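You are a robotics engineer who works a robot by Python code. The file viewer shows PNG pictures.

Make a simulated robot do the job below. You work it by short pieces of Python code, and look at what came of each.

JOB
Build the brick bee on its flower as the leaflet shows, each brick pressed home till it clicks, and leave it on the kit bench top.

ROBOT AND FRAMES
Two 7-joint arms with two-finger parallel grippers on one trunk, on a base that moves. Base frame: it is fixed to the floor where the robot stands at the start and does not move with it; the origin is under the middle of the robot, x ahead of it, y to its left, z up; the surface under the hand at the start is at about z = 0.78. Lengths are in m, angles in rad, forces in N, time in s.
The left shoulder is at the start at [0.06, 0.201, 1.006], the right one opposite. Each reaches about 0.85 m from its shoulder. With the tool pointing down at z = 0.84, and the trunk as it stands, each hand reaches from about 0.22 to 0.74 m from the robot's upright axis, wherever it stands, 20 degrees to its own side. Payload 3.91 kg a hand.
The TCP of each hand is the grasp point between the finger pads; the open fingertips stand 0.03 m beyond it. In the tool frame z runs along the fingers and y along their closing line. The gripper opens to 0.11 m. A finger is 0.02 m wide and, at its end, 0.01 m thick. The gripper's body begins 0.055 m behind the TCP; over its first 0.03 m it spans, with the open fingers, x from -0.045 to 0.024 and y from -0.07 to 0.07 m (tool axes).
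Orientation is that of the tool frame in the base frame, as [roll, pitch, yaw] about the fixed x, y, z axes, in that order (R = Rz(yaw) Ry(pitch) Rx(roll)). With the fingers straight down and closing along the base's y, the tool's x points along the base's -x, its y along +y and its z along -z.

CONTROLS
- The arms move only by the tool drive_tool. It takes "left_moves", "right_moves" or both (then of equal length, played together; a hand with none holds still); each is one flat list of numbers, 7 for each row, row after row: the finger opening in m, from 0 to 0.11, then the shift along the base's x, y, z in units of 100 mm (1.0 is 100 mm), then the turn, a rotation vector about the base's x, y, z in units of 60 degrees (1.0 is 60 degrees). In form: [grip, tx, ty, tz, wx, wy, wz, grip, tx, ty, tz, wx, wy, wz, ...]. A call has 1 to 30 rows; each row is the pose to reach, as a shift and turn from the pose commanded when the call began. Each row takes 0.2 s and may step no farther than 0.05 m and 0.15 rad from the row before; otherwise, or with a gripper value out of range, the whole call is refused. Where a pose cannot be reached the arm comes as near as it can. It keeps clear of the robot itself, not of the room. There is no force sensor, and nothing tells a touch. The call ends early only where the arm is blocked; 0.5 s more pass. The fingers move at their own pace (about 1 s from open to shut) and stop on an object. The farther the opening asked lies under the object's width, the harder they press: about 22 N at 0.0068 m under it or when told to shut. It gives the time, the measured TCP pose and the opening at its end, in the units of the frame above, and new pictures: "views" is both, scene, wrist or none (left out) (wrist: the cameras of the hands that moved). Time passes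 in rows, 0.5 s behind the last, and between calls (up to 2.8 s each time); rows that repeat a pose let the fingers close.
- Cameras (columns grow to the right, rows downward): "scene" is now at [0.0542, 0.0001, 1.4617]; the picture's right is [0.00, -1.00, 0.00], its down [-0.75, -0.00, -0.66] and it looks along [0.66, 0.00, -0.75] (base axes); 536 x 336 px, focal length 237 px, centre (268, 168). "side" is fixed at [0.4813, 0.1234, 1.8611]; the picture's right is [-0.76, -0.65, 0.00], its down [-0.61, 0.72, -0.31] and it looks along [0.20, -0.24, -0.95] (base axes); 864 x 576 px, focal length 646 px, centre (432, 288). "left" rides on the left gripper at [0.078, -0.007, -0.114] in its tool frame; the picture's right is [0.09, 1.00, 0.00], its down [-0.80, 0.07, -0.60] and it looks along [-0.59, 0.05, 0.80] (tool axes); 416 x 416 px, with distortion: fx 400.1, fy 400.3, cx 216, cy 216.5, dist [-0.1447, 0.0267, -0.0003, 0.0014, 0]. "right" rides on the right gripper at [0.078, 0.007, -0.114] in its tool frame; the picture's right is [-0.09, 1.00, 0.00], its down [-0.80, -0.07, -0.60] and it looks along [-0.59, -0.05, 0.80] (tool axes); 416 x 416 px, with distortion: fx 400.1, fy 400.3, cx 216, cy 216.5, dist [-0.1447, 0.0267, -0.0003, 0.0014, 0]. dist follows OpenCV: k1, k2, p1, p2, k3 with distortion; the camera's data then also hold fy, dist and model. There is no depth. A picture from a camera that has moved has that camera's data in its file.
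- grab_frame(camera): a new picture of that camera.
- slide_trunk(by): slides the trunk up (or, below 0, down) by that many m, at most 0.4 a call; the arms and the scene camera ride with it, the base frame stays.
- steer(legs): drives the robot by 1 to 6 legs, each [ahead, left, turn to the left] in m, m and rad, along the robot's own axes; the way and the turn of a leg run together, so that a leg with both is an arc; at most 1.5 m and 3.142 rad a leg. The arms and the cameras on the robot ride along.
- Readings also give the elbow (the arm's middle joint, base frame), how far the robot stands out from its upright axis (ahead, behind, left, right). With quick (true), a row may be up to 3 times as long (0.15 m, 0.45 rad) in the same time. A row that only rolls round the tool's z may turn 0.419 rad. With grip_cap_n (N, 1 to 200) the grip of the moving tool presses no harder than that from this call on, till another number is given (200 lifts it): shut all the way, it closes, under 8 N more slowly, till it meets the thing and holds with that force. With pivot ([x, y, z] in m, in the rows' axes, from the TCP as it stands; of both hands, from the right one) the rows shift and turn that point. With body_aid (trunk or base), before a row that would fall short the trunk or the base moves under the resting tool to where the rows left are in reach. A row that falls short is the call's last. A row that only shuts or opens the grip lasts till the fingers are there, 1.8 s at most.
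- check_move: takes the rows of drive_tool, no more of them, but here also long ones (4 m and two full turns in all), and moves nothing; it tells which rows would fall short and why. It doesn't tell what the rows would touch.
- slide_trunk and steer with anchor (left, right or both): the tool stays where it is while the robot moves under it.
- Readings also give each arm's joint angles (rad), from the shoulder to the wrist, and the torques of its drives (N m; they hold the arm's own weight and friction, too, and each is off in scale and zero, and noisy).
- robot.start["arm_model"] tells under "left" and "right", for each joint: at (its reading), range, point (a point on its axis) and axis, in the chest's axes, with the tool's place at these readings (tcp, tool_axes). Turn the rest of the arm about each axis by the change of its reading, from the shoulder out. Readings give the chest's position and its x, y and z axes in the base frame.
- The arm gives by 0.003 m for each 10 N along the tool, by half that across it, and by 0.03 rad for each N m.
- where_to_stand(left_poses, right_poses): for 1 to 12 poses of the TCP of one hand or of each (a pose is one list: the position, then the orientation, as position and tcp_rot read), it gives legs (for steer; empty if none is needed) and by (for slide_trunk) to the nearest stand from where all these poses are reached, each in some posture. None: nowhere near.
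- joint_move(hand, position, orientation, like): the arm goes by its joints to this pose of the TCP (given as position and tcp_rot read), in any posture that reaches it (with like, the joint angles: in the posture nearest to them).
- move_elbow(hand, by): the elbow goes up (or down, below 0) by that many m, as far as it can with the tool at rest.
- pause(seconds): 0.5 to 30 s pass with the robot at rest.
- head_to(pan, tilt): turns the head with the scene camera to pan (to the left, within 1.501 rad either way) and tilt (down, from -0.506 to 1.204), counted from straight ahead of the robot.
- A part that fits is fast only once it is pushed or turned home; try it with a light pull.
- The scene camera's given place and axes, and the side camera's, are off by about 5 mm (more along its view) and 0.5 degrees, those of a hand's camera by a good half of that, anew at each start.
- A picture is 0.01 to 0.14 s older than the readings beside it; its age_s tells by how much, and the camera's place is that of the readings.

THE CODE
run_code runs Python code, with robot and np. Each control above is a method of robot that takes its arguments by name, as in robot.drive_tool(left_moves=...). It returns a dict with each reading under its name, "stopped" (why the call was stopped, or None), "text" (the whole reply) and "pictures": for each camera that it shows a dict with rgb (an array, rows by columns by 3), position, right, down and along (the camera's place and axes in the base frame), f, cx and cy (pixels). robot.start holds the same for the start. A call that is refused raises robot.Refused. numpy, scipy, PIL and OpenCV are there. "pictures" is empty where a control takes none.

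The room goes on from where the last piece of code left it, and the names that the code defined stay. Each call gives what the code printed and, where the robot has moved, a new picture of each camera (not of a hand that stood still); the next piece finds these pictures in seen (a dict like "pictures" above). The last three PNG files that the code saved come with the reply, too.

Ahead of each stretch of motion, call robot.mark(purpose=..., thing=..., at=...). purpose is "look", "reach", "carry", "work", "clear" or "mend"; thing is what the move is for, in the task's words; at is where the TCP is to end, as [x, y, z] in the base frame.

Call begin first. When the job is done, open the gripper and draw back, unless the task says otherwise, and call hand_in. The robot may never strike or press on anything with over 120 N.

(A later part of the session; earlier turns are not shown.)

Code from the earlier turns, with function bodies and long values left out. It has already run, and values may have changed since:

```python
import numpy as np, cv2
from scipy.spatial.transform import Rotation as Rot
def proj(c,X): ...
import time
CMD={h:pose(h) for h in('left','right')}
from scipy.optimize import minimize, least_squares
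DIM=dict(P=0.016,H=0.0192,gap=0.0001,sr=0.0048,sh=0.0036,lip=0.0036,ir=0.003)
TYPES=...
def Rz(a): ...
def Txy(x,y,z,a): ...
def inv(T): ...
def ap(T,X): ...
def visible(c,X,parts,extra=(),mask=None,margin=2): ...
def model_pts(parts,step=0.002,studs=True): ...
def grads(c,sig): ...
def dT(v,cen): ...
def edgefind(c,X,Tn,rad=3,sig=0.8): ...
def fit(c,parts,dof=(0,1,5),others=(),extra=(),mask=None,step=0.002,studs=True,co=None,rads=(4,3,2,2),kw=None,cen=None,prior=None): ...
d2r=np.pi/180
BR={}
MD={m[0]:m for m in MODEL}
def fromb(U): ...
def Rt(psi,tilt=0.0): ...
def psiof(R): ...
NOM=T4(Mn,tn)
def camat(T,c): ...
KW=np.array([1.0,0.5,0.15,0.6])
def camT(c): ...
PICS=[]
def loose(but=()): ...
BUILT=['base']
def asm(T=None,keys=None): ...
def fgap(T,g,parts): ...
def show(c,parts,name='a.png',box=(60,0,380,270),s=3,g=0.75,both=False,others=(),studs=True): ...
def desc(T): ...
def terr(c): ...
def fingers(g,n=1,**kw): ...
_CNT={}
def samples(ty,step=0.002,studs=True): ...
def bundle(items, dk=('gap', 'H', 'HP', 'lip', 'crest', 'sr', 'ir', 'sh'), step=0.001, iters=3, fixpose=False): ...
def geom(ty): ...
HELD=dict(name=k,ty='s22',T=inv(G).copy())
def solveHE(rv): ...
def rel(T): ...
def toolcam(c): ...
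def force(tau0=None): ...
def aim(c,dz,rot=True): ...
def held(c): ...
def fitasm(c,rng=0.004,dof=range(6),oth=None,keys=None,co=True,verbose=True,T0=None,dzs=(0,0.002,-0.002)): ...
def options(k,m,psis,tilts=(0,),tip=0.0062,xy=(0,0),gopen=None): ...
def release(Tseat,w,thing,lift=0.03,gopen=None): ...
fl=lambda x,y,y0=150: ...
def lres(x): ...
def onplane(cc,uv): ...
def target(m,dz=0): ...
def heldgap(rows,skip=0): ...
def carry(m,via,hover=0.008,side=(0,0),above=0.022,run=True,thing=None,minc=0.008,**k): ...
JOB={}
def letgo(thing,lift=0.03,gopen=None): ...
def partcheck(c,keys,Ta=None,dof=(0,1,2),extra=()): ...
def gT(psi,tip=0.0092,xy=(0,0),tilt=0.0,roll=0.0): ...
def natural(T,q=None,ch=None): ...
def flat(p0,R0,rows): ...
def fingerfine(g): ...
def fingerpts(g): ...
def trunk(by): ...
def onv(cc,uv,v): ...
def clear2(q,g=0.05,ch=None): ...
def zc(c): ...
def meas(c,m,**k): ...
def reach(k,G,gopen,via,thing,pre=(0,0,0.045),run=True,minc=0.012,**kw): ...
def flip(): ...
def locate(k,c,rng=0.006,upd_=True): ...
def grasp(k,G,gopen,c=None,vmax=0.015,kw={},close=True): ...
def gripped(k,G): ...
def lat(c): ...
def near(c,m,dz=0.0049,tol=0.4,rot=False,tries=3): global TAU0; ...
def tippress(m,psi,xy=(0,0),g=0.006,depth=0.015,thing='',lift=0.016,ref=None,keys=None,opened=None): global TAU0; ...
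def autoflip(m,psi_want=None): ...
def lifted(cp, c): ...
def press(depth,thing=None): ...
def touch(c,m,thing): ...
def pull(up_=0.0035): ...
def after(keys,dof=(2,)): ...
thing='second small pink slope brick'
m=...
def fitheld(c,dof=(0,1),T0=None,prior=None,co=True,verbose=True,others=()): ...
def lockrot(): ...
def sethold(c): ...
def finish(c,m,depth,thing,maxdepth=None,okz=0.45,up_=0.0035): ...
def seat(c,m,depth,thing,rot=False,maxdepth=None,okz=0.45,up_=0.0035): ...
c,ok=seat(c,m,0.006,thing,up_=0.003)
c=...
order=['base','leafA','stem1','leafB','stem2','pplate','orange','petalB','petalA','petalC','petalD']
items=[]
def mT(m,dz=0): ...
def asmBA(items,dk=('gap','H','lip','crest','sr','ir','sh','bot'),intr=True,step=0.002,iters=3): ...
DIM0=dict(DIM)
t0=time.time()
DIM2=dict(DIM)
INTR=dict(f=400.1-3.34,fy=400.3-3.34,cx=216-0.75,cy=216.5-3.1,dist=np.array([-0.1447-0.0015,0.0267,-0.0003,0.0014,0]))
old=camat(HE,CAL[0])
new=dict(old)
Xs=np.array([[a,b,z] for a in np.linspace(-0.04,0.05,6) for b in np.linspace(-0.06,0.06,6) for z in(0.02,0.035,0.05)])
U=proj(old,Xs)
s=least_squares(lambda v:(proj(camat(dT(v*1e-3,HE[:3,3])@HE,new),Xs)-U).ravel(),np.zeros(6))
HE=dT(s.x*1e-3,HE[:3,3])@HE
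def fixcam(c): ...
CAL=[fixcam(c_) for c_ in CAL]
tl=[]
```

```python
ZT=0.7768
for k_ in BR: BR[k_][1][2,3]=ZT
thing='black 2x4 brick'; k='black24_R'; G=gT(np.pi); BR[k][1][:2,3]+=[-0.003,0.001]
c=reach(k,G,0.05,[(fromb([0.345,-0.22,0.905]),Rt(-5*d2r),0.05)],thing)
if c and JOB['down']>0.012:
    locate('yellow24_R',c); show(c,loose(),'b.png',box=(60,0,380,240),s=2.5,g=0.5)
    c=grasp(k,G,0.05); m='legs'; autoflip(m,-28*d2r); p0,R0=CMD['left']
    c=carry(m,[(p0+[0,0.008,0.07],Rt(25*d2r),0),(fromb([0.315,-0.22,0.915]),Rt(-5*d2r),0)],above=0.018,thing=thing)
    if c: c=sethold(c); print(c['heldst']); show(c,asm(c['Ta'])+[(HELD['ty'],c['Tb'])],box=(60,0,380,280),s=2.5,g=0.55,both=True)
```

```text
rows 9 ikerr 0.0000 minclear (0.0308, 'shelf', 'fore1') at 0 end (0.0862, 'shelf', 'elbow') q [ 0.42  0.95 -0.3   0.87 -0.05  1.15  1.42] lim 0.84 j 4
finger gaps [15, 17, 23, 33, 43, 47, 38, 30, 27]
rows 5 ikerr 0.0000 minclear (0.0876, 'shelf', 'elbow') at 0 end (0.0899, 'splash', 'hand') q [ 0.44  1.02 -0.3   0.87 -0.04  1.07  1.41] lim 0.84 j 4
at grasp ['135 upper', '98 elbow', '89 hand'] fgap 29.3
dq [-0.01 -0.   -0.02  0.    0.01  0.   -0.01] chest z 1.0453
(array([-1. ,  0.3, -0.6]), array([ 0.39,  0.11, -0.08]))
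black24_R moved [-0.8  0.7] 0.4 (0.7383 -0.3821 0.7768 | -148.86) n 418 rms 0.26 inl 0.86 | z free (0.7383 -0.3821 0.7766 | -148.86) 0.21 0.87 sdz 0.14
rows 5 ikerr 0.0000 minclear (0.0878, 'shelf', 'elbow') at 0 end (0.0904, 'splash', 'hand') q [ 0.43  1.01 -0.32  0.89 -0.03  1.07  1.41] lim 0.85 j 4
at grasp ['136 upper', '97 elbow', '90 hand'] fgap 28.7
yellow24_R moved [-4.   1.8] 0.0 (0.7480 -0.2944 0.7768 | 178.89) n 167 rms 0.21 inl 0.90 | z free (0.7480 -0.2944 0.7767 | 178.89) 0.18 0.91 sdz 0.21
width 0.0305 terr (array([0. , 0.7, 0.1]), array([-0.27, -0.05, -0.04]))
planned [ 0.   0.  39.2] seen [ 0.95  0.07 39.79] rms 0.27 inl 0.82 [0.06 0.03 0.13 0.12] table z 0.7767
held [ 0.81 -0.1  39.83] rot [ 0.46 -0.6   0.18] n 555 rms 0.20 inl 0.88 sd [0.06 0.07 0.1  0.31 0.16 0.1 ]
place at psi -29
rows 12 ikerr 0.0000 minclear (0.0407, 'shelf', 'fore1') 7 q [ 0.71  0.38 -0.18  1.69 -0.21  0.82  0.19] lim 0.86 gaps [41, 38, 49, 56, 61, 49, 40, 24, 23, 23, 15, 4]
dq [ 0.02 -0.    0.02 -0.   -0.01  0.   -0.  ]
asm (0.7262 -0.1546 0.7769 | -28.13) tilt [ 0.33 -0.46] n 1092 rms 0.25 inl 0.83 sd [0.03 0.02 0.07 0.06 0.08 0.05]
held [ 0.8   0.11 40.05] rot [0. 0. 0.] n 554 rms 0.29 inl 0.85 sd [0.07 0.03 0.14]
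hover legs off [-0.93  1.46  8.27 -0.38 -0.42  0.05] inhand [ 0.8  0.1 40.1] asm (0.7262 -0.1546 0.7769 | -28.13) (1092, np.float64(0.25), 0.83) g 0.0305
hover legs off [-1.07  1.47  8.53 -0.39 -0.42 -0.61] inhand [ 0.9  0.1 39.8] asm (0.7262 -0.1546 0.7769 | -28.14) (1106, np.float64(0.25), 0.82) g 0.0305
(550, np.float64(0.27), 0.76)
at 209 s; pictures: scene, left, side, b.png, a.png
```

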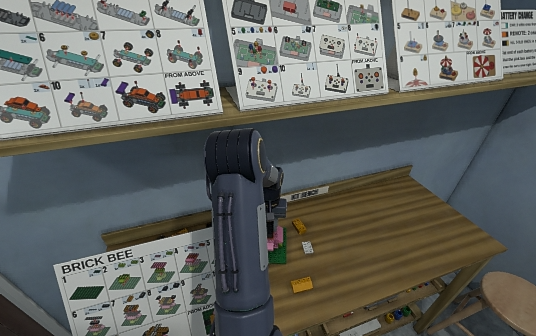

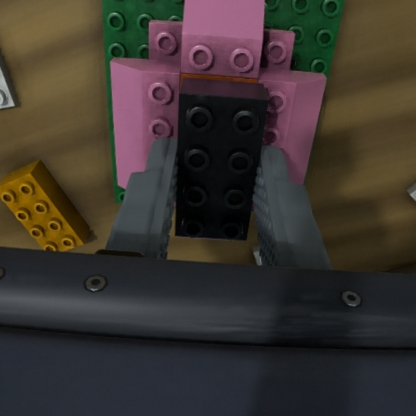

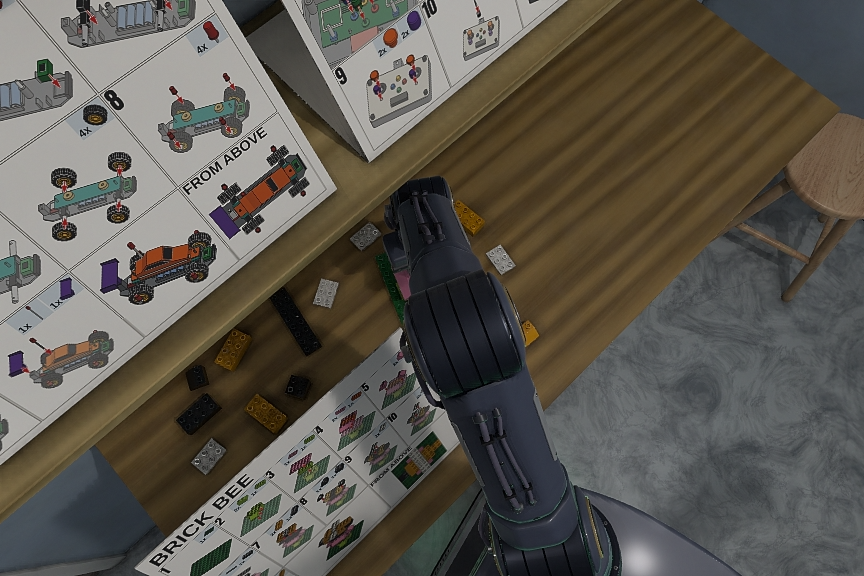

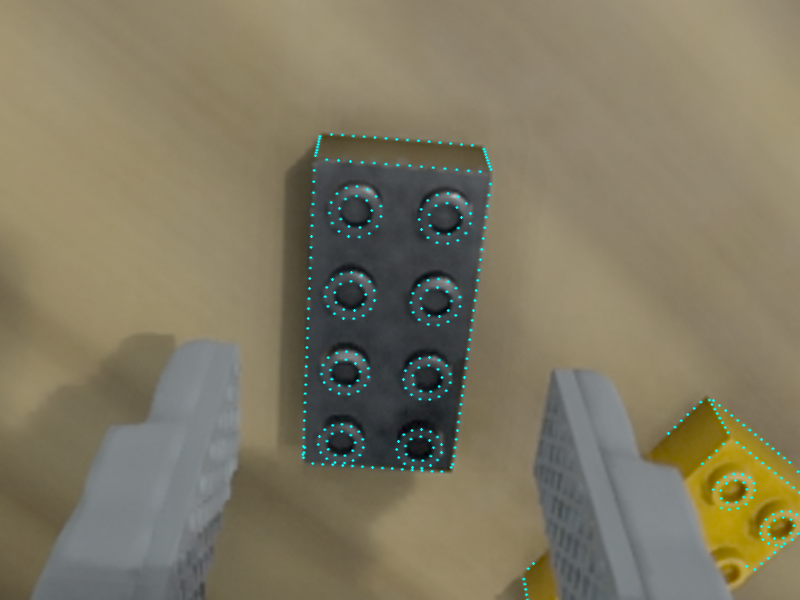

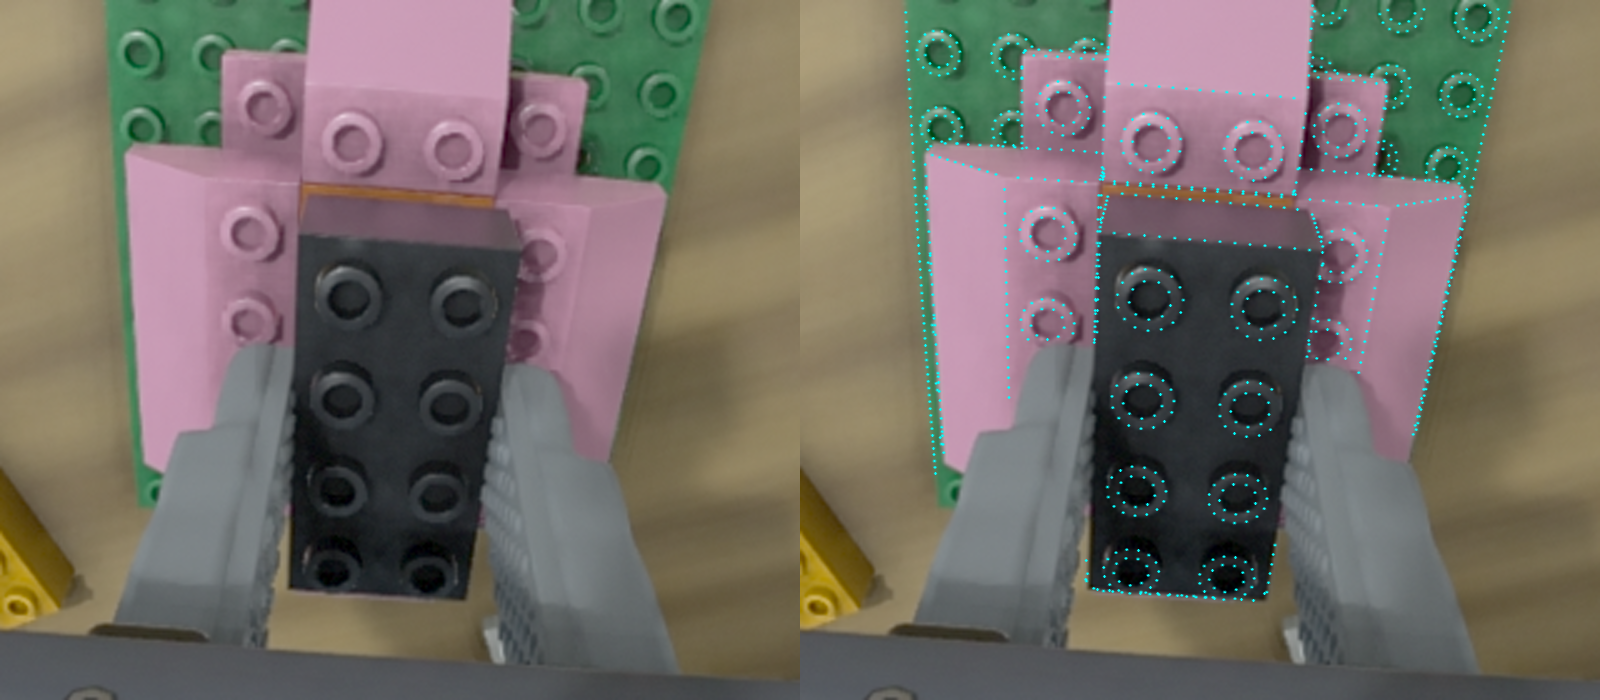

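```python
HELD['lock']=False
_gripped0=gripped
def gripped(k,G):
    ty=BR[k][0]; c=_gripped0(k,G); HELD['lock']=False; return c
_fitasm0=fitasm
def fitasm(c,rng=0.004,dof=range(6),oth=None,keys=None,co=True,verbose=True,T0=None,dzs=(0,0.002,-0.002),top=True):
    oth=held(c) if oth is None else oth; Ta=_fitasm0(c,rng,dof,oth,keys,co,verbose,T0,dzs); ks=list(BUILT if keys is None else keys)
    hi=max(MD[k_][4] for k_ in ks); tk=[k_ for k_ in ks if MD[k_][4]>=hi-7 and k_!='base']; c['topd']=None
    if top and hi>=7:
        low=asm(Ta,[k_ for k_ in ks if k_ not in tk]); Dm,st=fit(c,asm(Ta,tk),dof=(0,1,2,5),mask=c['mask'],others=list(oth)+low,step=0.001,rads=(2,1.5,1.5),prior={2:0.05,5:0.05})
        if st['n']>250 and st['inl']>0.6 and np.abs(st['v'][:3]).max()<0.0008: Ta=Dm@Ta; c['topd']=((st['v'][[0,1,2]]*1e3).round(2).tolist(),st['n'],round(st['inl'],2))
        if verbose: print('  top refit',c['topd'])
    return Ta
c=meas(c,m,hdof=(0,1,5),dzs=(0,),verbose=True); HELD['T']=c['Th']
c,ok=seat(c,m,0.0105,thing); print(ok)
if ok:
    letgo(thing,lift=0.03); c=after(['legs'],dof=(0,1,2)); partcheck(c,['petalC','petalD','petalA','petalB'])
```

```text
asm (0.7262 -0.1546 0.7769 | -28.14) tilt [ 0.32 -0.47] n 1106 rms 0.25 inl 0.82 sd [0.03 0.02 0.07 0.06 0.08 0.05]
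  top refit ([-0.02, 0.0, 0.01], 1028, 0.79)
held [ 0.94  0.12 39.79] rot [ 0.    0.   -0.43] n 554 rms 0.28 inl 0.83 sd [0.03 0.03 0.13]
hover legs off [-1.05  1.49  8.52 -0.39 -0.42 -0.18] inhand [ 0.9  0.1 39.8] asm (0.7261 -0.1546 0.7769 | -28.13) (1106, np.float64(0.25), 0.82) g 0.0305
near legs off [-0.14 -0.41  3.72 -0.52 -0.11 -0.3 ] inhand [ 0.9  0.1 39.8] asm (0.7259 -0.1536 0.7762 | -28.07) (1089, np.float64(0.23), 0.83) g 0.0305
touch legs off [ 0.39  0.    2.88 -0.41 -0.18 -0.02] inhand [ 0.9  0.2 39.8] asm (0.7274 -0.1524 0.7771 | -27.78) (1047, np.float64(0.23), 0.83) g 0.0305
  F [ 1.1 -1.2  0.7] zc 3.55
press legs off [ 0.58 -0.1  -0.81 -0.25 -0.31 -0.13] inhand [ 0.8  0.1 39.8] asm (0.7259 -0.1529 0.7771 | -27.81) (1067, np.float64(0.23), 0.84) g 0.0305
  zc 0.18  tool over seat 38.99
  depth 0.0105 F [-0.1  2.  20.5] travel since touch 3.68
pull legs off [ 0.57 -0.09 -0.8  -0.25 -0.34 -0.13] inhand [ 0.8  0.1 39.8] asm (0.7271 -0.1528 0.7820 | -27.71) (1066, np.float64(0.24), 0.84) g 0.0305
  zc 0.18  tool over seat 39.00
  hand rose over the bench [ 0.2 -0.1  4.9] 0.96 holds
True
asm (0.7283 -0.1529 0.7778 | -27.68) tilt [-0.11 -0.33] n 1277 rms 0.25 inl 0.80 sd [0.04 0.03 0.08 0.06 0.08 0.05]
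  top refit ([0.03, -0.03, 0.0], 1296, 0.79)
   legs [ 0.69  0.06 -1.53  0.    0.    0.  ] n 612 rms 0.23 inl 0.85 [0.06 0.03 0.14]
   legs [ 0.92 -0.03 -1.75 -0.28 -0.46 -0.1 ] n 633 rms 0.22 inl 0.85 [0.11 0.07 0.16 0.35 0.31 0.1 ]
   petalC [-0.02  0.19  0.46  0.    0.    0.  ] n 211 rms 0.21 inl 0.92 [0.07 0.03 0.31]
   petalD [-0.08 -0.2   0.12  0.    0.    0.  ] n 146 rms 0.27 inl 0.79 [0.57 0.25 0.86]
   petalA [-0.16  0.09  0.27  0.    0.    0.  ] n 351 rms 0.21 inl 0.85 [0.05 0.07 0.23]
   petalB [ 0.07  0.11 -0.    0.    0.    0.  ] n 340 rms 0.20 inl 0.83 [0.09 0.03 0.22]
at 214 s; pictures: scene, left, side
```

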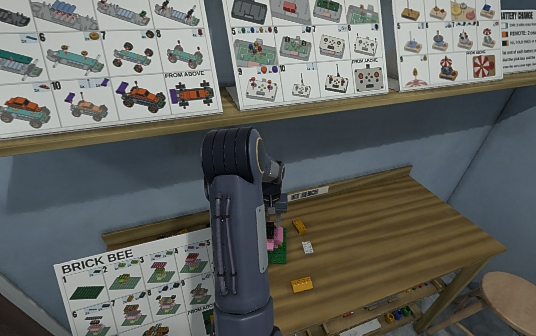

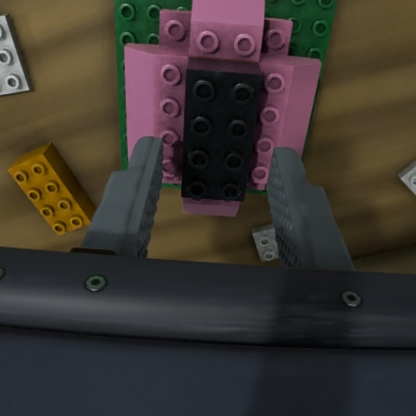

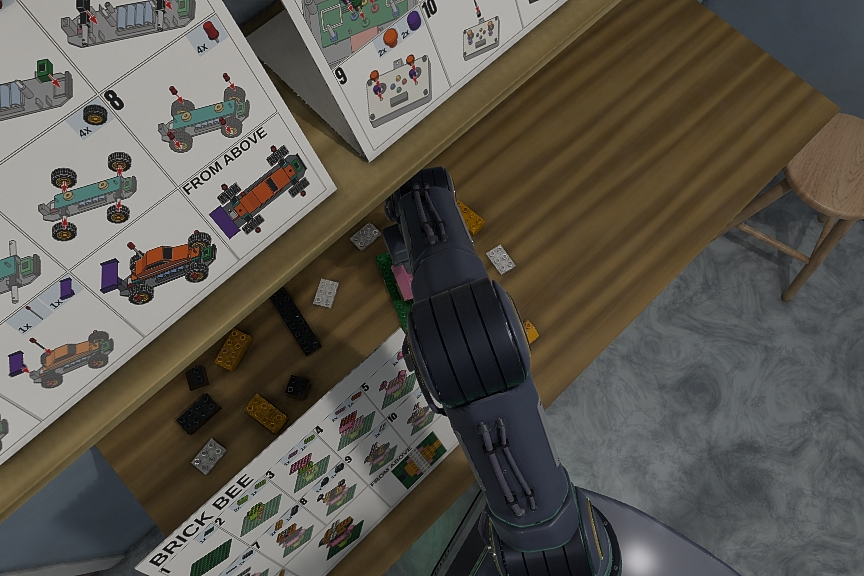

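```python
LIB11=r'''
for t_ in('b24','b22','s22','p28'): TYPES[t_+'k']=TYPES[t_]
if 'DK' not in globals(): DK={}
def dims(ty):
    d=dict(DIM); d['top']=0.0
    if ty[-1]=='k':
        for k_,v in DK.items(): d[k_]=d[k_]+v
    return d
def geom(ty):
    D_=dims(ty); nx,ny,hh,sl=TYPES[ty]; P_=D_['P']; a=nx*P_/2-D_['gap']; b=ny*P_/2-D_['gap']; h=(D_['H'] if hh==1 else D_['HP'])+D_['top']
    prof=[(-b,0),(b,0),(b,h),(D_['crest'],h),(-b,D_['lip'])] if sl else [(-b,0),(b,0),(b,h),(-b,h)]
    n=len(prof); V=np.array([[s*a,y,z if z>0 else D_['bot']] for s in(-1,1) for y,z in prof])
    E=[(i,(i+1)%n) for i in range(n)]+[(n+i,n+(i+1)%n) for i in range(n)]+[(i,n+i) for i in range(n)]
    pl=[[1,0,0,-a],[-1,0,0,-a]]
    for i in range(n):
        (y0,z0),(y1,z1)=prof[i],prof[(i+1)%n]; m=np.array([z1-z0,-(y1-y0)]); m/=np.linalg.norm(m); pl.append([0,m[0],m[1],-(m[0]*y0+m[1]*z0)])
    st=np.array([[(i-(nx-1)/2)*P_,(j-(ny-1)/2)*P_,h-D_['top']] for i in range(nx) for j in range(ny) if not(sl and j==0)])
    return V,E,np.array(pl,float),st
def samples(ty,step=0.002,studs=True):
    D_=dims(ty); V,E,pl,st=geom(ty); X=[];Tn=[];kind=[]
    if (ty,step) not in _CNT: _CNT[ty,step]=[max(int(np.linalg.norm(V[j]-V[i])/step),3) for i,j in E]
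    for (i,j),n in zip(E,_CNT[ty,step]):
        d=V[j]-V[i]; t=np.arange(1,n)/n; X.append(V[i]+d*t[:,None]); Tn.append(np.tile(d/np.linalg.norm(d),(n-1,1))); kind.append(np.full(n-1,0 if max(V[i][2],V[j][2])>0.003 else 1))
    if studs:
        for kd,r,m in((2,D_['sr'],max(int(0.03/step),8)),(3,D_['ir'],max(int(0.018/step),8))):
            th=np.arange(m)*2*np.pi/m; X.append((st[:,None]+np.c_[r*np.cos(th),r*np.sin(th),np.full(m,D_['sh'])][None]).reshape(-1,3))
            Tn.append(np.tile(np.c_[-np.sin(th),np.cos(th),0*th],(len(st),1))); kind.append(np.full(len(st)*m,kd))
    return np.vstack(X),np.vstack(Tn),np.concatenate(kind)
'''
open('lib11.py','w').write(LIB11); exec(LIB11)
for kk in('legs','bplate','k1','tail','chin'): MD[kk]=(kk,MD[kk][1][:3]+'k')+MD[kk][2:]
for kk in('blackplate','black24_L','blackslope','black22'): BR[kk][0]=BR[kk][0][:3]+'k'
ks=('gap','top','sh','sr','ir','bot'); DK.update({k_:0.0 for k_ in ks}); L=[x for x in PICS[-3:]]; rest=[x for x in BUILT if x!='legs']
for it in range(3):
    ob=[]
    for cc in L:
        T=cc['Ta']@mT(MD['legs']); X,Tn,K=samples('b24k',0.001); ok=visible(cc,ap(T,X),[('b24k',T)]+asm(cc['Ta'],rest),(),cc['mask'])
        q,n,w,off=edgefind(cc,ap(T,X[ok]),Tn[ok]@T[:3,:3].T,2,0.7); ob.append((cc,T,ok,q,n,np.sqrt(w*KW[K[ok]])))
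    def rs(x):
        DK.update(zip(ks,x*1e-3)); X=samples('b24k',0.001)[0]
        return np.concatenate([((proj(cc,ap(T,X[ok]))-q)*n).sum(1)*w for cc,T,ok,q,n,w in ob]+[x*1.0])
    s=least_squares(rs,np.array([DK[k_]*1e3 for k_ in ks]),loss='soft_l1',f_scale=0.25); rs(s.x)
print(dict(zip(ks,s.x.round(2)))); partcheck(c,['legs']); show(c,asm(c['Ta']),box=(150,40,290,220),s=5,g=0.5,both=True)
```

```text
{'gap': np.float64(0.2), 'top': np.float64(0.21), 'sh': np.float64(-0.25), 'sr': np.float64(0.03), 'ir': np.float64(0.01), 'bot': np.float64(-1.67)}
   legs [ 0.1  -0.01 -0.31  0.    0.    0.  ] n 639 rms 0.19 inl 0.89 [0.04 0.02 0.11]
at 214 s; pictures: a.png
```

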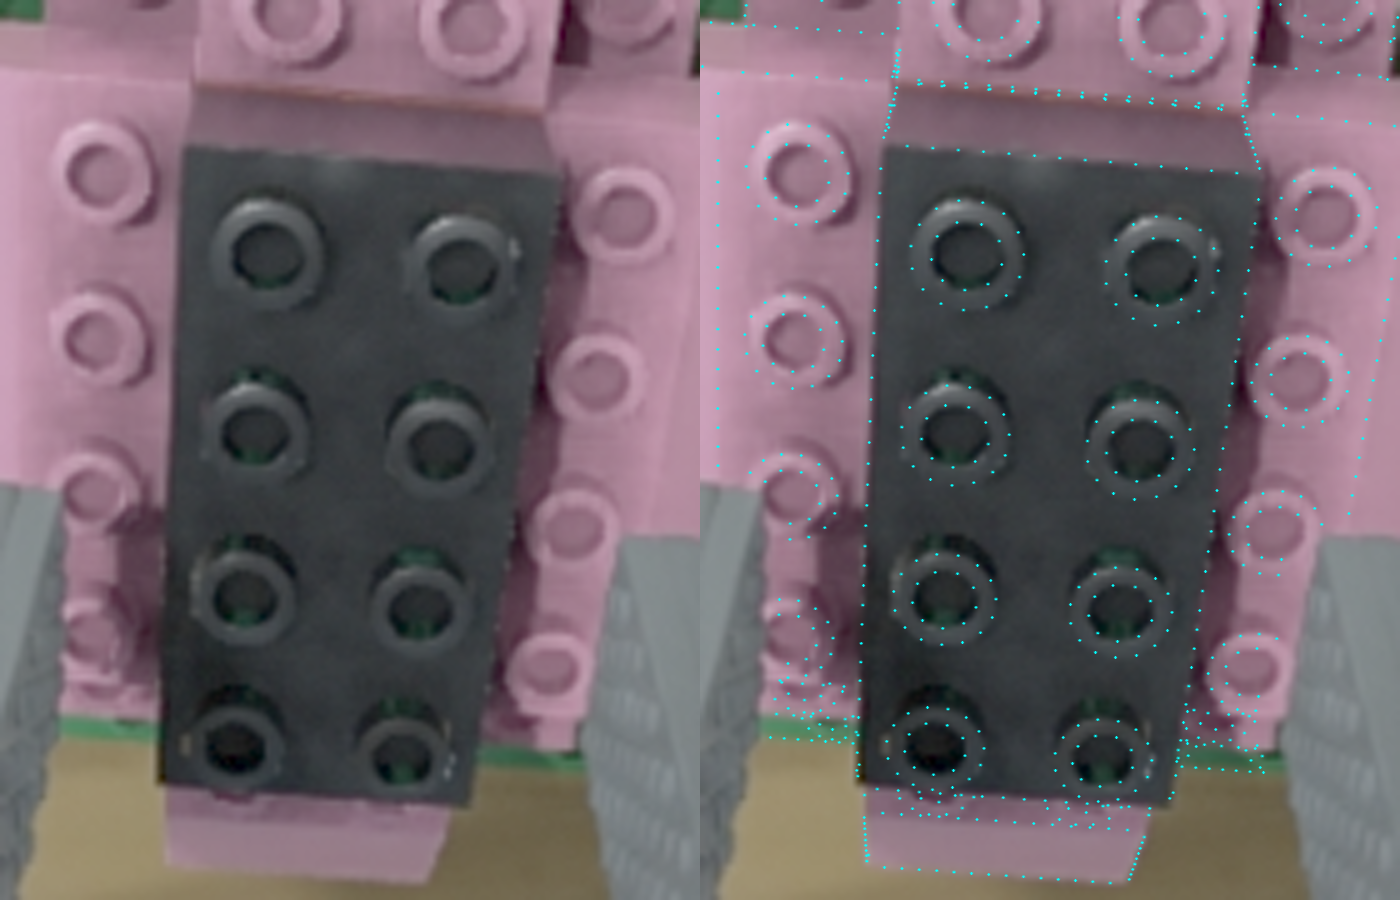

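```python
DK.update(gap=0.0002,top=0.00015,sh=-0.0002,sr=0,ir=0,bot=0)
thing='long black plate'; k='blackplate'; G=gT(np.pi,0.0041)
c=reach(k,G,0.05,[(fromb([0.345,-0.085,0.925]),Rt(-24*d2r),0.05),(fromb([0.39,0.01,0.885]),Rt(-18*d2r),0.05)],thing,pre=(0,0,0.04))
if c: show(c,loose(),'b.png',box=(0,0,416,280),s=2.5,g=0.5); locate('white_mid',c)
```

```text
rows 8 ikerr 0.0000 minclear (0.0206, 'shelf', 'fore1') at 3 end (0.0298, 'shelf', 'fore1') q [ 1.26  0.55 -0.19  1.39  0.06  0.86 -0.27] lim 0.99 j 1
finger gaps [15, 17, 26, 45, 62, 47, 35, 30]
rows 4 ikerr 0.0000 minclear (0.0282, 'shelf', 'upper') at 2 end (0.0282, 'shelf', 'upper') q [ 1.27  0.63 -0.18  1.39  0.07  0.78 -0.28] lim 0.98 j 1
at grasp ['70 fore2', '28 upper', '47 hand'] fgap 6.3
dq [-0.01  0.   -0.02 -0.    0.01  0.   -0.01] chest z 1.0465
(array([ 2.6,  0.2, -0.1]), array([ 0.19,  0.15, -0.05]))
blackplate moved [ 2.1 -0.7] 0.1 (0.8545 0.0430 0.7768 | 164.40) n 739 rms 0.32 inl 0.82 | z free (0.8541 0.0431 0.7778 | 164.44) 0.22 0.87 sdz 0.11
rows 4 ikerr 0.0000 minclear (0.0277, 'shelf', 'upper') at 2 end (0.0278, 'shelf', 'upper') q [ 1.26  0.64 -0.2   1.38  0.08  0.79 -0.29] lim 0.99 j 1
at grasp ['71 fore2', '27 upper', '46 hand'] fgap 6.6
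white_mid moved [1.6 0.3] 0.2 (0.8484 -0.0285 0.7768 | 115.66) n 335 rms 0.30 inl 0.95 | z free (0.8479 -0.0279 0.7782 | 115.73) 0.21 0.96 sdz 0.19
at 216 s; pictures: scene, left, side, b.png
```

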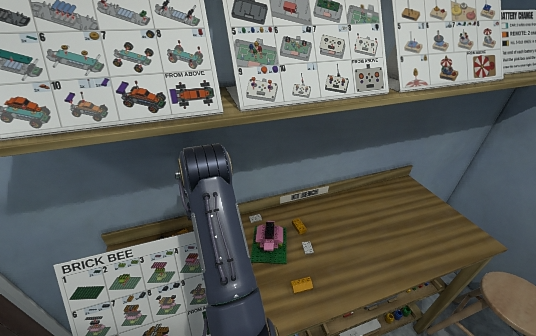

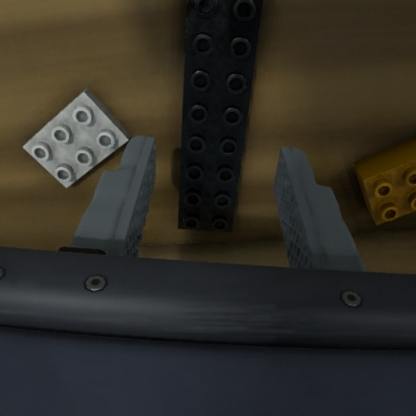

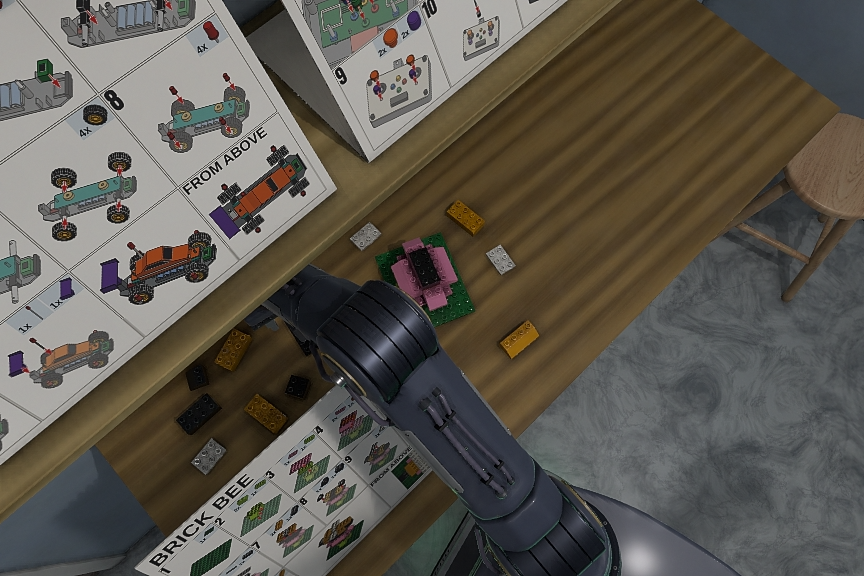

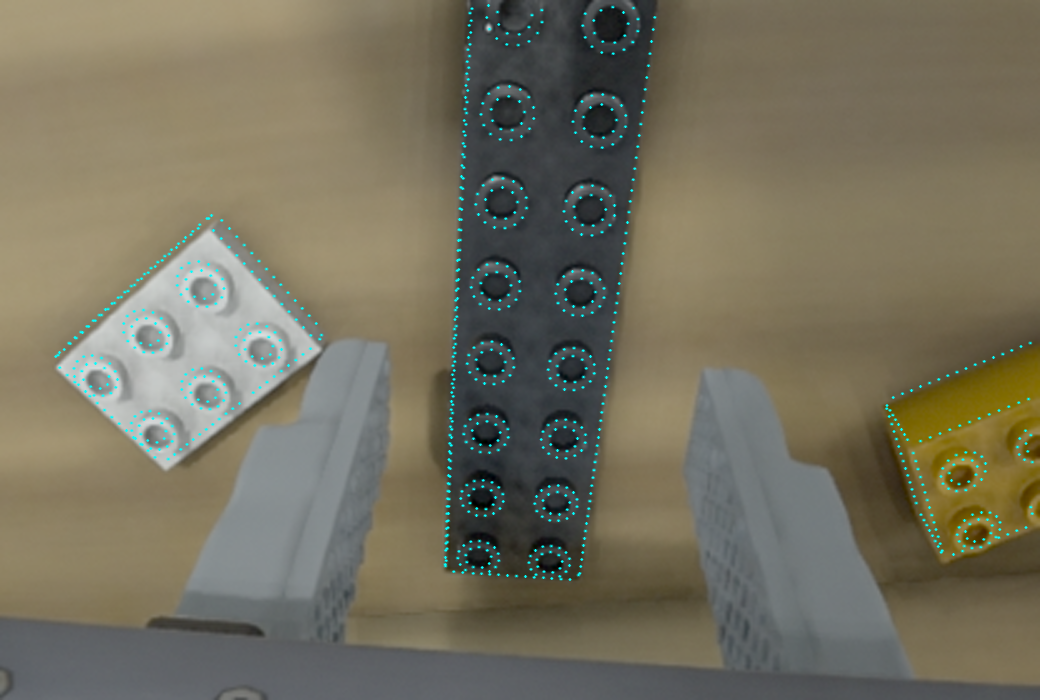

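```python
locate('yellow24_L1',c)
c=grasp(k,G,0.047,close=False); zin=(inv(c['tool'])@c['loc_'+k][1])[2,3]
if 0.0332<zin<0.0350:
    fingers(0.0); c=gripped(k,G); m='bplate'; autoflip(m,-28*d2r); p0,R0=CMD['left']
    c=carry(m,[(p0+[-0.012,-0.003,0.05],R0,0),(fromb([0.35,-0.01,0.905]),Rt(-21*d2r),0),(fromb([0.32,-0.07,0.925]),Rt(-26*d2r),0)],above=0.016,thing=thing,minc=0.015)
    if c: fitheld(c,dof=range(6)); show(c,asm(c['Ta'])+[(HELD['ty'],c['Tb'])],box=(60,0,380,280),s=2.5,g=0.55,both=True)
```

```text
yellow24_L1 moved [ 1.  -0.7] 0.2 (0.8965 0.1475 0.7768 | 105.57) n 190 rms 0.29 inl 0.91 | z free (0.8955 0.1470 0.7782 | 105.68) 0.24 0.91 sdz 0.54
blackplate moved [-1.4  0.7] 0.1 (0.8531 0.0437 0.7768 | 164.45) n 582 rms 0.27 inl 0.89 | z free (0.8531 0.0437 0.7766 | 164.44) 0.22 0.88 sdz 0.08
in tool [-0.5005  0.0822 34.0855] planned [ 0.   0.  34.1]
width 0.0309 terr (array([ 0.9,  1.9, -0.4]), array([ 0.34,  0.2 , -0.24]))
planned [ 0.   0.  34.1] seen [-0.88  0.11 34.5 ] rms 0.22 inl 0.90 [0.04 0.02 0.08 0.05] table z 0.7768
held [-0.91  0.02 34.49] rot [ 0.61 -0.14  0.04] n 927 rms 0.23 inl 0.84 sd [0.06 0.04 0.09 0.41 0.2  0.05]
place at psi -28
rows 10 ikerr 0.0000 minclear (0.0209, 'leaflet', 'hand') 6 q [ 0.74  0.36 -0.14  1.67 -0.24  0.86  0.22] lim 0.98 gaps [14, 40, 55, 69, 58, 37, 20, 20, 15, 4]
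dq [-0.01 -0.01 -0.01  0.01  0.01 -0.   -0.01]
asm (0.7268 -0.1525 0.7777 | -27.68) tilt [ 0.01 -0.42] n 919 rms 0.21 inl 0.84 sd [0.03 0.02 0.07 0.06 0.1  0.05]
  top refit ([0.02, -0.02, 0.0], 741, 0.81)
held [-0.86  0.11 34.5 ] rot [ 0.    0.   -0.01] n 846 rms 0.21 inl 0.88 sd [0.04 0.02 0.08 0.04]
hover bplate off [ 0.6   2.43  8.37 -0.47 -0.17  0.1 ] inhand [-0.9  0.1 34.5] asm (0.7268 -0.1526 0.7777 | -27.69) (919, np.float64(0.21), 0.84) g 0.0309
held [-0.8  -0.03 34.38] rot [0.95 0.01 0.01] n 928 rms 0.23 inl 0.87 sd [0.06 0.03 0.1  0.4  0.2  0.04]
at 221 s; pictures: scene, left, side, a.png
```

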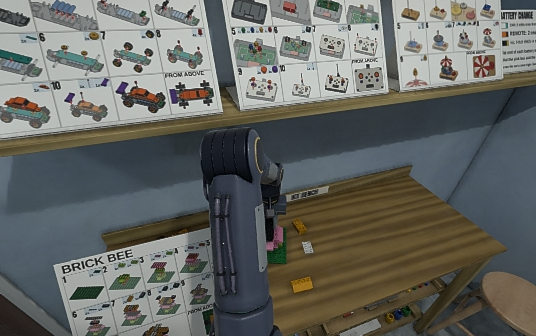

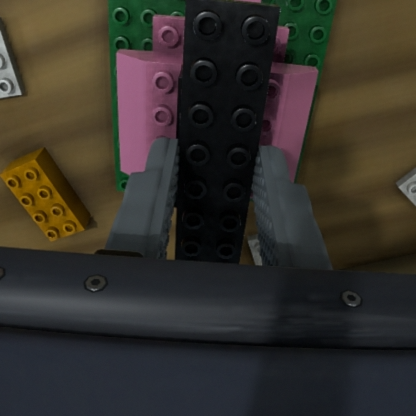

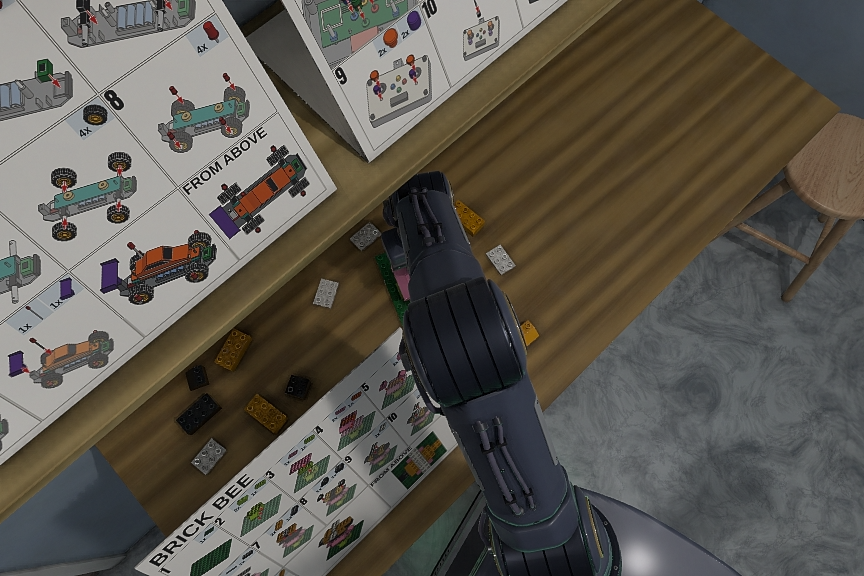

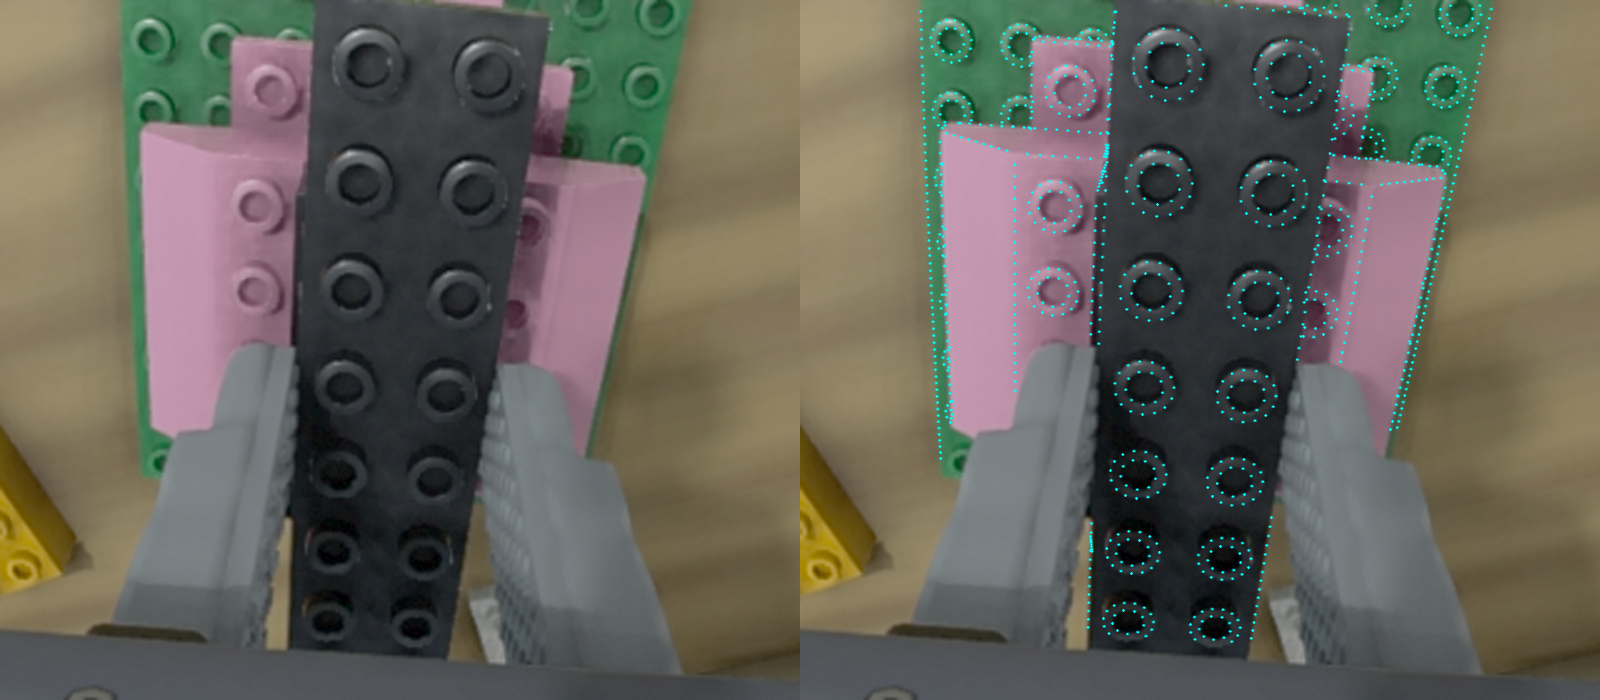

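```python
HELD['T']=c['Th']; c,ok=seat(c,m,0.0105,thing); print(ok)
```

```text
near bplate off [ 0.29 -0.22  5.08 -0.42 -0.41  0.18] inhand [-0.9  0.1 34.5] asm (0.7260 -0.1541 0.7752 | -27.77) (883, np.float64(0.24), 0.79) g 0.0309
touch bplate off [-0.08 -0.02  3.43 -0.29 -0.45 -0.12] inhand [-0.9  0.1 34.5] asm (0.7270 -0.1538 0.7763 | -27.82) (880, np.float64(0.24), 0.81) g 0.0309
  F [-0.4 -0.5  5. ] zc 3.29
press bplate off [ 0.18 -0.09 -0.02 -0.23 -0.63 -0.06] inhand [-1.   0.1 34.5] asm (0.7263 -0.1537 0.7767 | -27.72) (880, np.float64(0.23), 0.82) g 0.0311
  zc 0.28  tool over seat 34.47
  depth 0.0105 F [-1.3  1.7 23.4] travel since touch 3.45
pull bplate off [ 0.15 -0.05 -0.04 -0.22 -0.59 -0.06] inhand [-1.   0.1 34.5] asm (0.7255 -0.1526 0.7795 | -27.78) (882, np.float64(0.23), 0.84) g 0.0309
  zc 0.21  tool over seat 34.45
  hand rose over the bench [-0.9  0.4  1.2] 0.98 holds
True
at 226 s; pictures: scene, left, side
```

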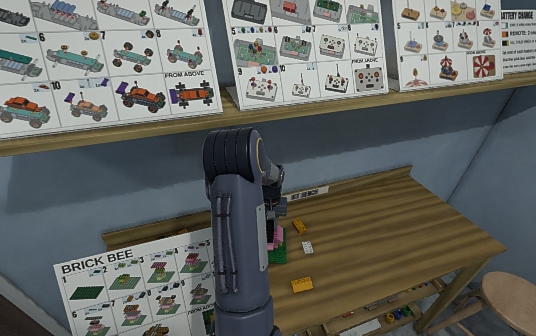

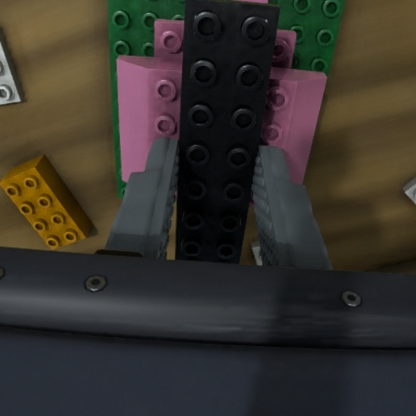

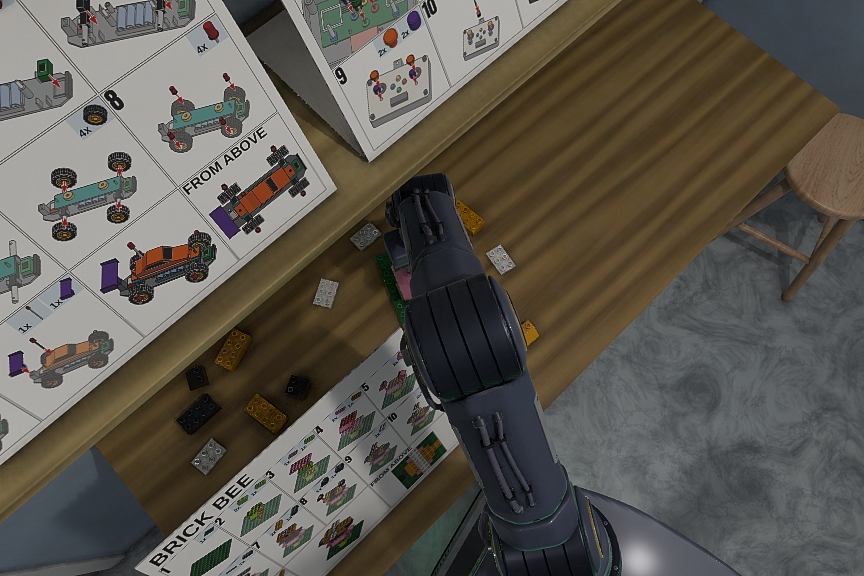

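```python
letgo(thing,lift=0.018,gopen=0.05)
thing='second black 2x4 brick'; k='black24_L'; G=gT(90*d2r); print(psiof(BR[k][1]@G)/d2r)
c=reach(k,G,0.078,[(fromb([0.335,-0.045,0.918]),Rt(-27*d2r),0.06),(fromb([0.37,0.04,0.88]),Rt(-22*d2r),0.07),(fromb([0.38,0.22,0.868]),Rt(-9*d2r),0.078)],thing,minc=0.017)
if c:
    for k_ in('blackslope','white_L'): locate(k_,c)
    show(c,loose(),'b.png',box=(0,0,416,280),s=2.5,g=0.5)
```

```text
-5.2696865081821205
rows 13 ikerr 0.0000 minclear (0.0232, 'leaflet', 'hand') at 1 end (0.0383, 'shelf', 'elbow') q [ 1.71  0.65 -0.21  1.16  0.26  1.02 -0.61] lim 0.55 j 1
finger gaps [8, 7, 27, 47, 63, 53, 41, 39, 36, 34, 31, 28, 27]
rows 5 ikerr 0.0000 minclear (0.0392, 'shelf', 'elbow') at 0 end (0.0473, 'shelf', 'upper') q [ 1.71  0.73 -0.2   1.16  0.28  0.94 -0.62] lim 0.54 j 1
at grasp ['57 fore2', '47 upper', '62 hand'] fgap 14.4
dq [ 0.01  0.    0.01 -0.01 -0.01  0.01  0.01] chest z 1.0463
(array([-0.6, -0.3,  0.6]), array([-0.16,  0.44,  0.22]))
black24_L moved [-1.5 -1.4] -0.3 (0.8604 0.2575 0.7768 | -95.55) n 433 rms 0.32 inl 0.88 | z free (0.8599 0.2574 0.7779 | -95.53) 0.20 0.90 sdz 0.12
rows 5 ikerr 0.0000 minclear (0.0389, 'shelf', 'elbow') at 0 end (0.0463, 'shelf', 'upper') q [ 1.71  0.72 -0.19  1.18  0.26  0.92 -0.61] lim 0.54 j 1
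at grasp ['57 fore2', '46 upper', '63 hand'] fgap 16.1
blackslope moved [-1.6 -1.5] 1.2 (0.9082 0.2198 0.7768 | 151.36) n 221 rms 0.31 inl 0.74 | z free (0.9073 0.2201 0.7782 | 151.09) 0.23 0.74 sdz 0.45
white_L moved [-2.  -1.8] 0.0 (0.8006 0.2951 0.7768 | -86.44) n 150 rms 0.26 inl 0.93 | z free (0.8003 0.2947 0.7786 | -86.44) 0.17 0.97 sdz 0.24
at 231 s; pictures: scene, left, side, b.png
```

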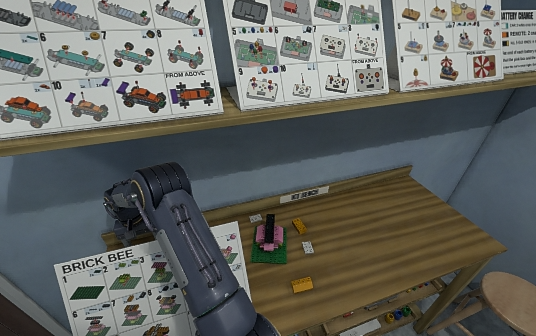

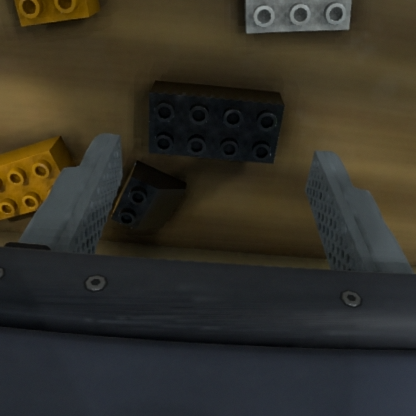

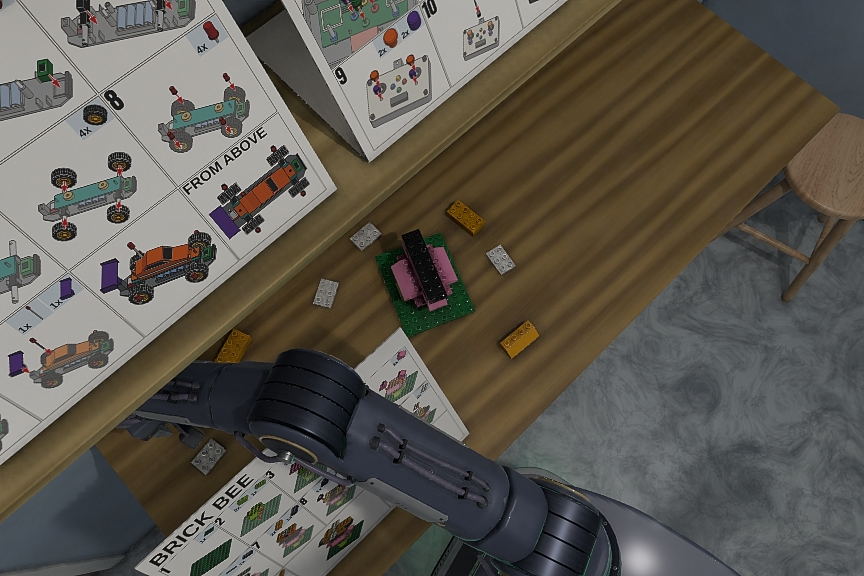

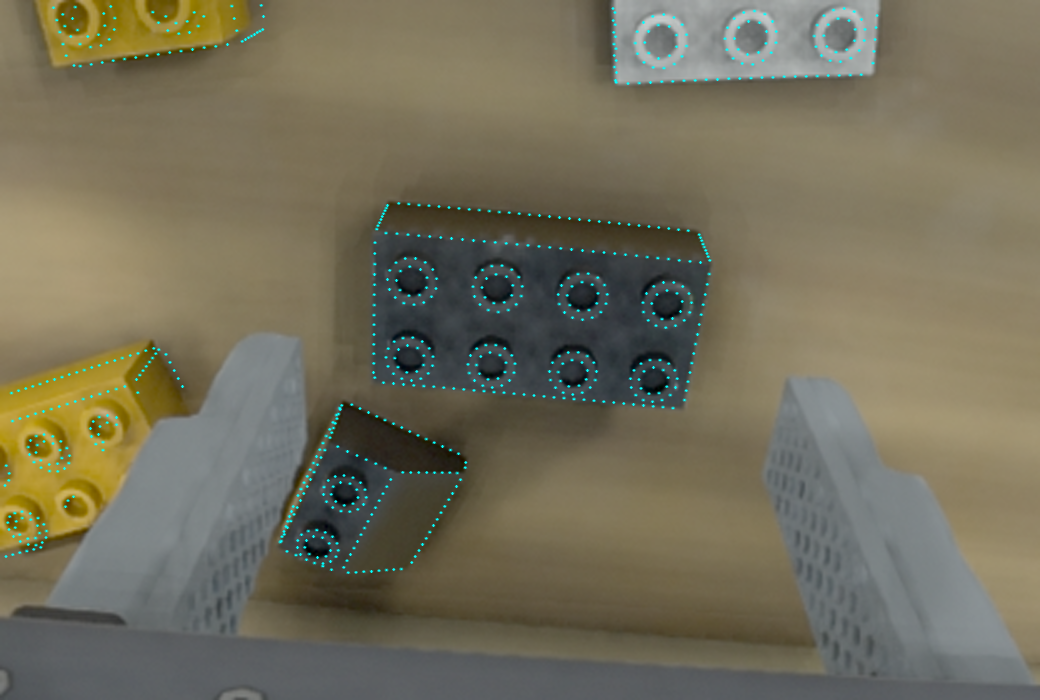

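```python
locate('yellow24_L1',c)
c=grasp(k,G,0.078); m='k1'; autoflip(m,-28*d2r); p0,R0=CMD['left']
VIA_IN=lambda:[(fromb([0.375,0.07,0.872]),Rt(-20*d2r),0),(fromb([0.345,-0.02,0.92]),Rt(-25*d2r),0),(fromb([0.318,-0.075,0.935]),Rt(-27*d2r),0)]
c=carry(m,[(p0+[-0.004,-0.004,0.045],R0,0)]+VIA_IN(),above=0.014,thing=thing,minc=0.015,vmax=0.04)
if c:
    c=sethold(c); fitheld(c,dof=range(6)); show(c,asm(c['Ta'])+[(HELD['ty'],c['Tb'])],box=(60,0,380,280),s=2.5,g=0.55,both=True)
```

```text
yellow24_L1 moved [-1.7 -1.8] 0.1 (0.8948 0.1457 0.7768 | 105.67) n 172 rms 0.26 inl 0.88 | z free (0.8943 0.1462 0.7777 | 105.64) 0.22 0.89 sdz 0.42
width 0.0625 terr (array([-0.8,  0.5, -0.9]), array([-0.23, -0.03,  0.21]))
planned [ 0.   0.  39.2] seen [-0.32  0.08 39.51] rms 0.24 inl 0.87 [0.07 0.03 0.13 0.13] table z 0.7759
held [-0.27 -0.06 39.36] rot [ 0.4  -0.13  0.19] n 575 rms 0.23 inl 0.87 sd [0.08 0.07 0.13 0.36 0.24 0.22]
place at psi -28
rows 15 ikerr 0.0000 minclear (0.0209, 'leaflet', 'hand') 11 q [ 0.71  0.33 -0.15  1.67 -0.23  0.89  0.23] lim 0.55 gaps [18, 24, 24, 26, 28, 30, 37, 48, 65, 58, 38, 19, 19, 15, 4]
dq [ 0.03 -0.01  0.03  0.   -0.    0.01 -0.  ]
asm (0.7258 -0.1538 0.7773 | -27.79) tilt [ 0.1  -0.33] n 1235 rms 0.21 inl 0.83 sd [0.03 0.02 0.07 0.05 0.07 0.04]
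  top refit ([0.01, -0.01, 0.0], 1303, 0.81)
held [-0.52  0.09 39.9 ] rot [0.   0.   0.07] n 574 rms 0.21 inl 0.86 sd [0.06 0.02 0.1  0.11]
hover k1 off [ 0.98 -0.21  7.72 -0.2   0.45  0.3 ] inhand [-0.5  0.1 39.9] asm (0.7258 -0.1538 0.7773 | -27.80) (1235, np.float64(0.21), 0.83) g 0.0625
hover k1 off [ 0.97  0.01  8.1  -0.2   0.45  0.27] inhand [-0.3  0.1 39.5] asm (0.7258 -0.1538 0.7773 | -27.80) (1235, np.float64(0.21), 0.83) g 0.0625
held [-0.55  0.13 39.91] rot [-0.14 -0.1  -0.07] n 576 rms 0.21 inl 0.85 sd [0.07 0.05 0.1  0.28 0.22 0.18]
at 238 s; pictures: scene, left, side, a.png
```

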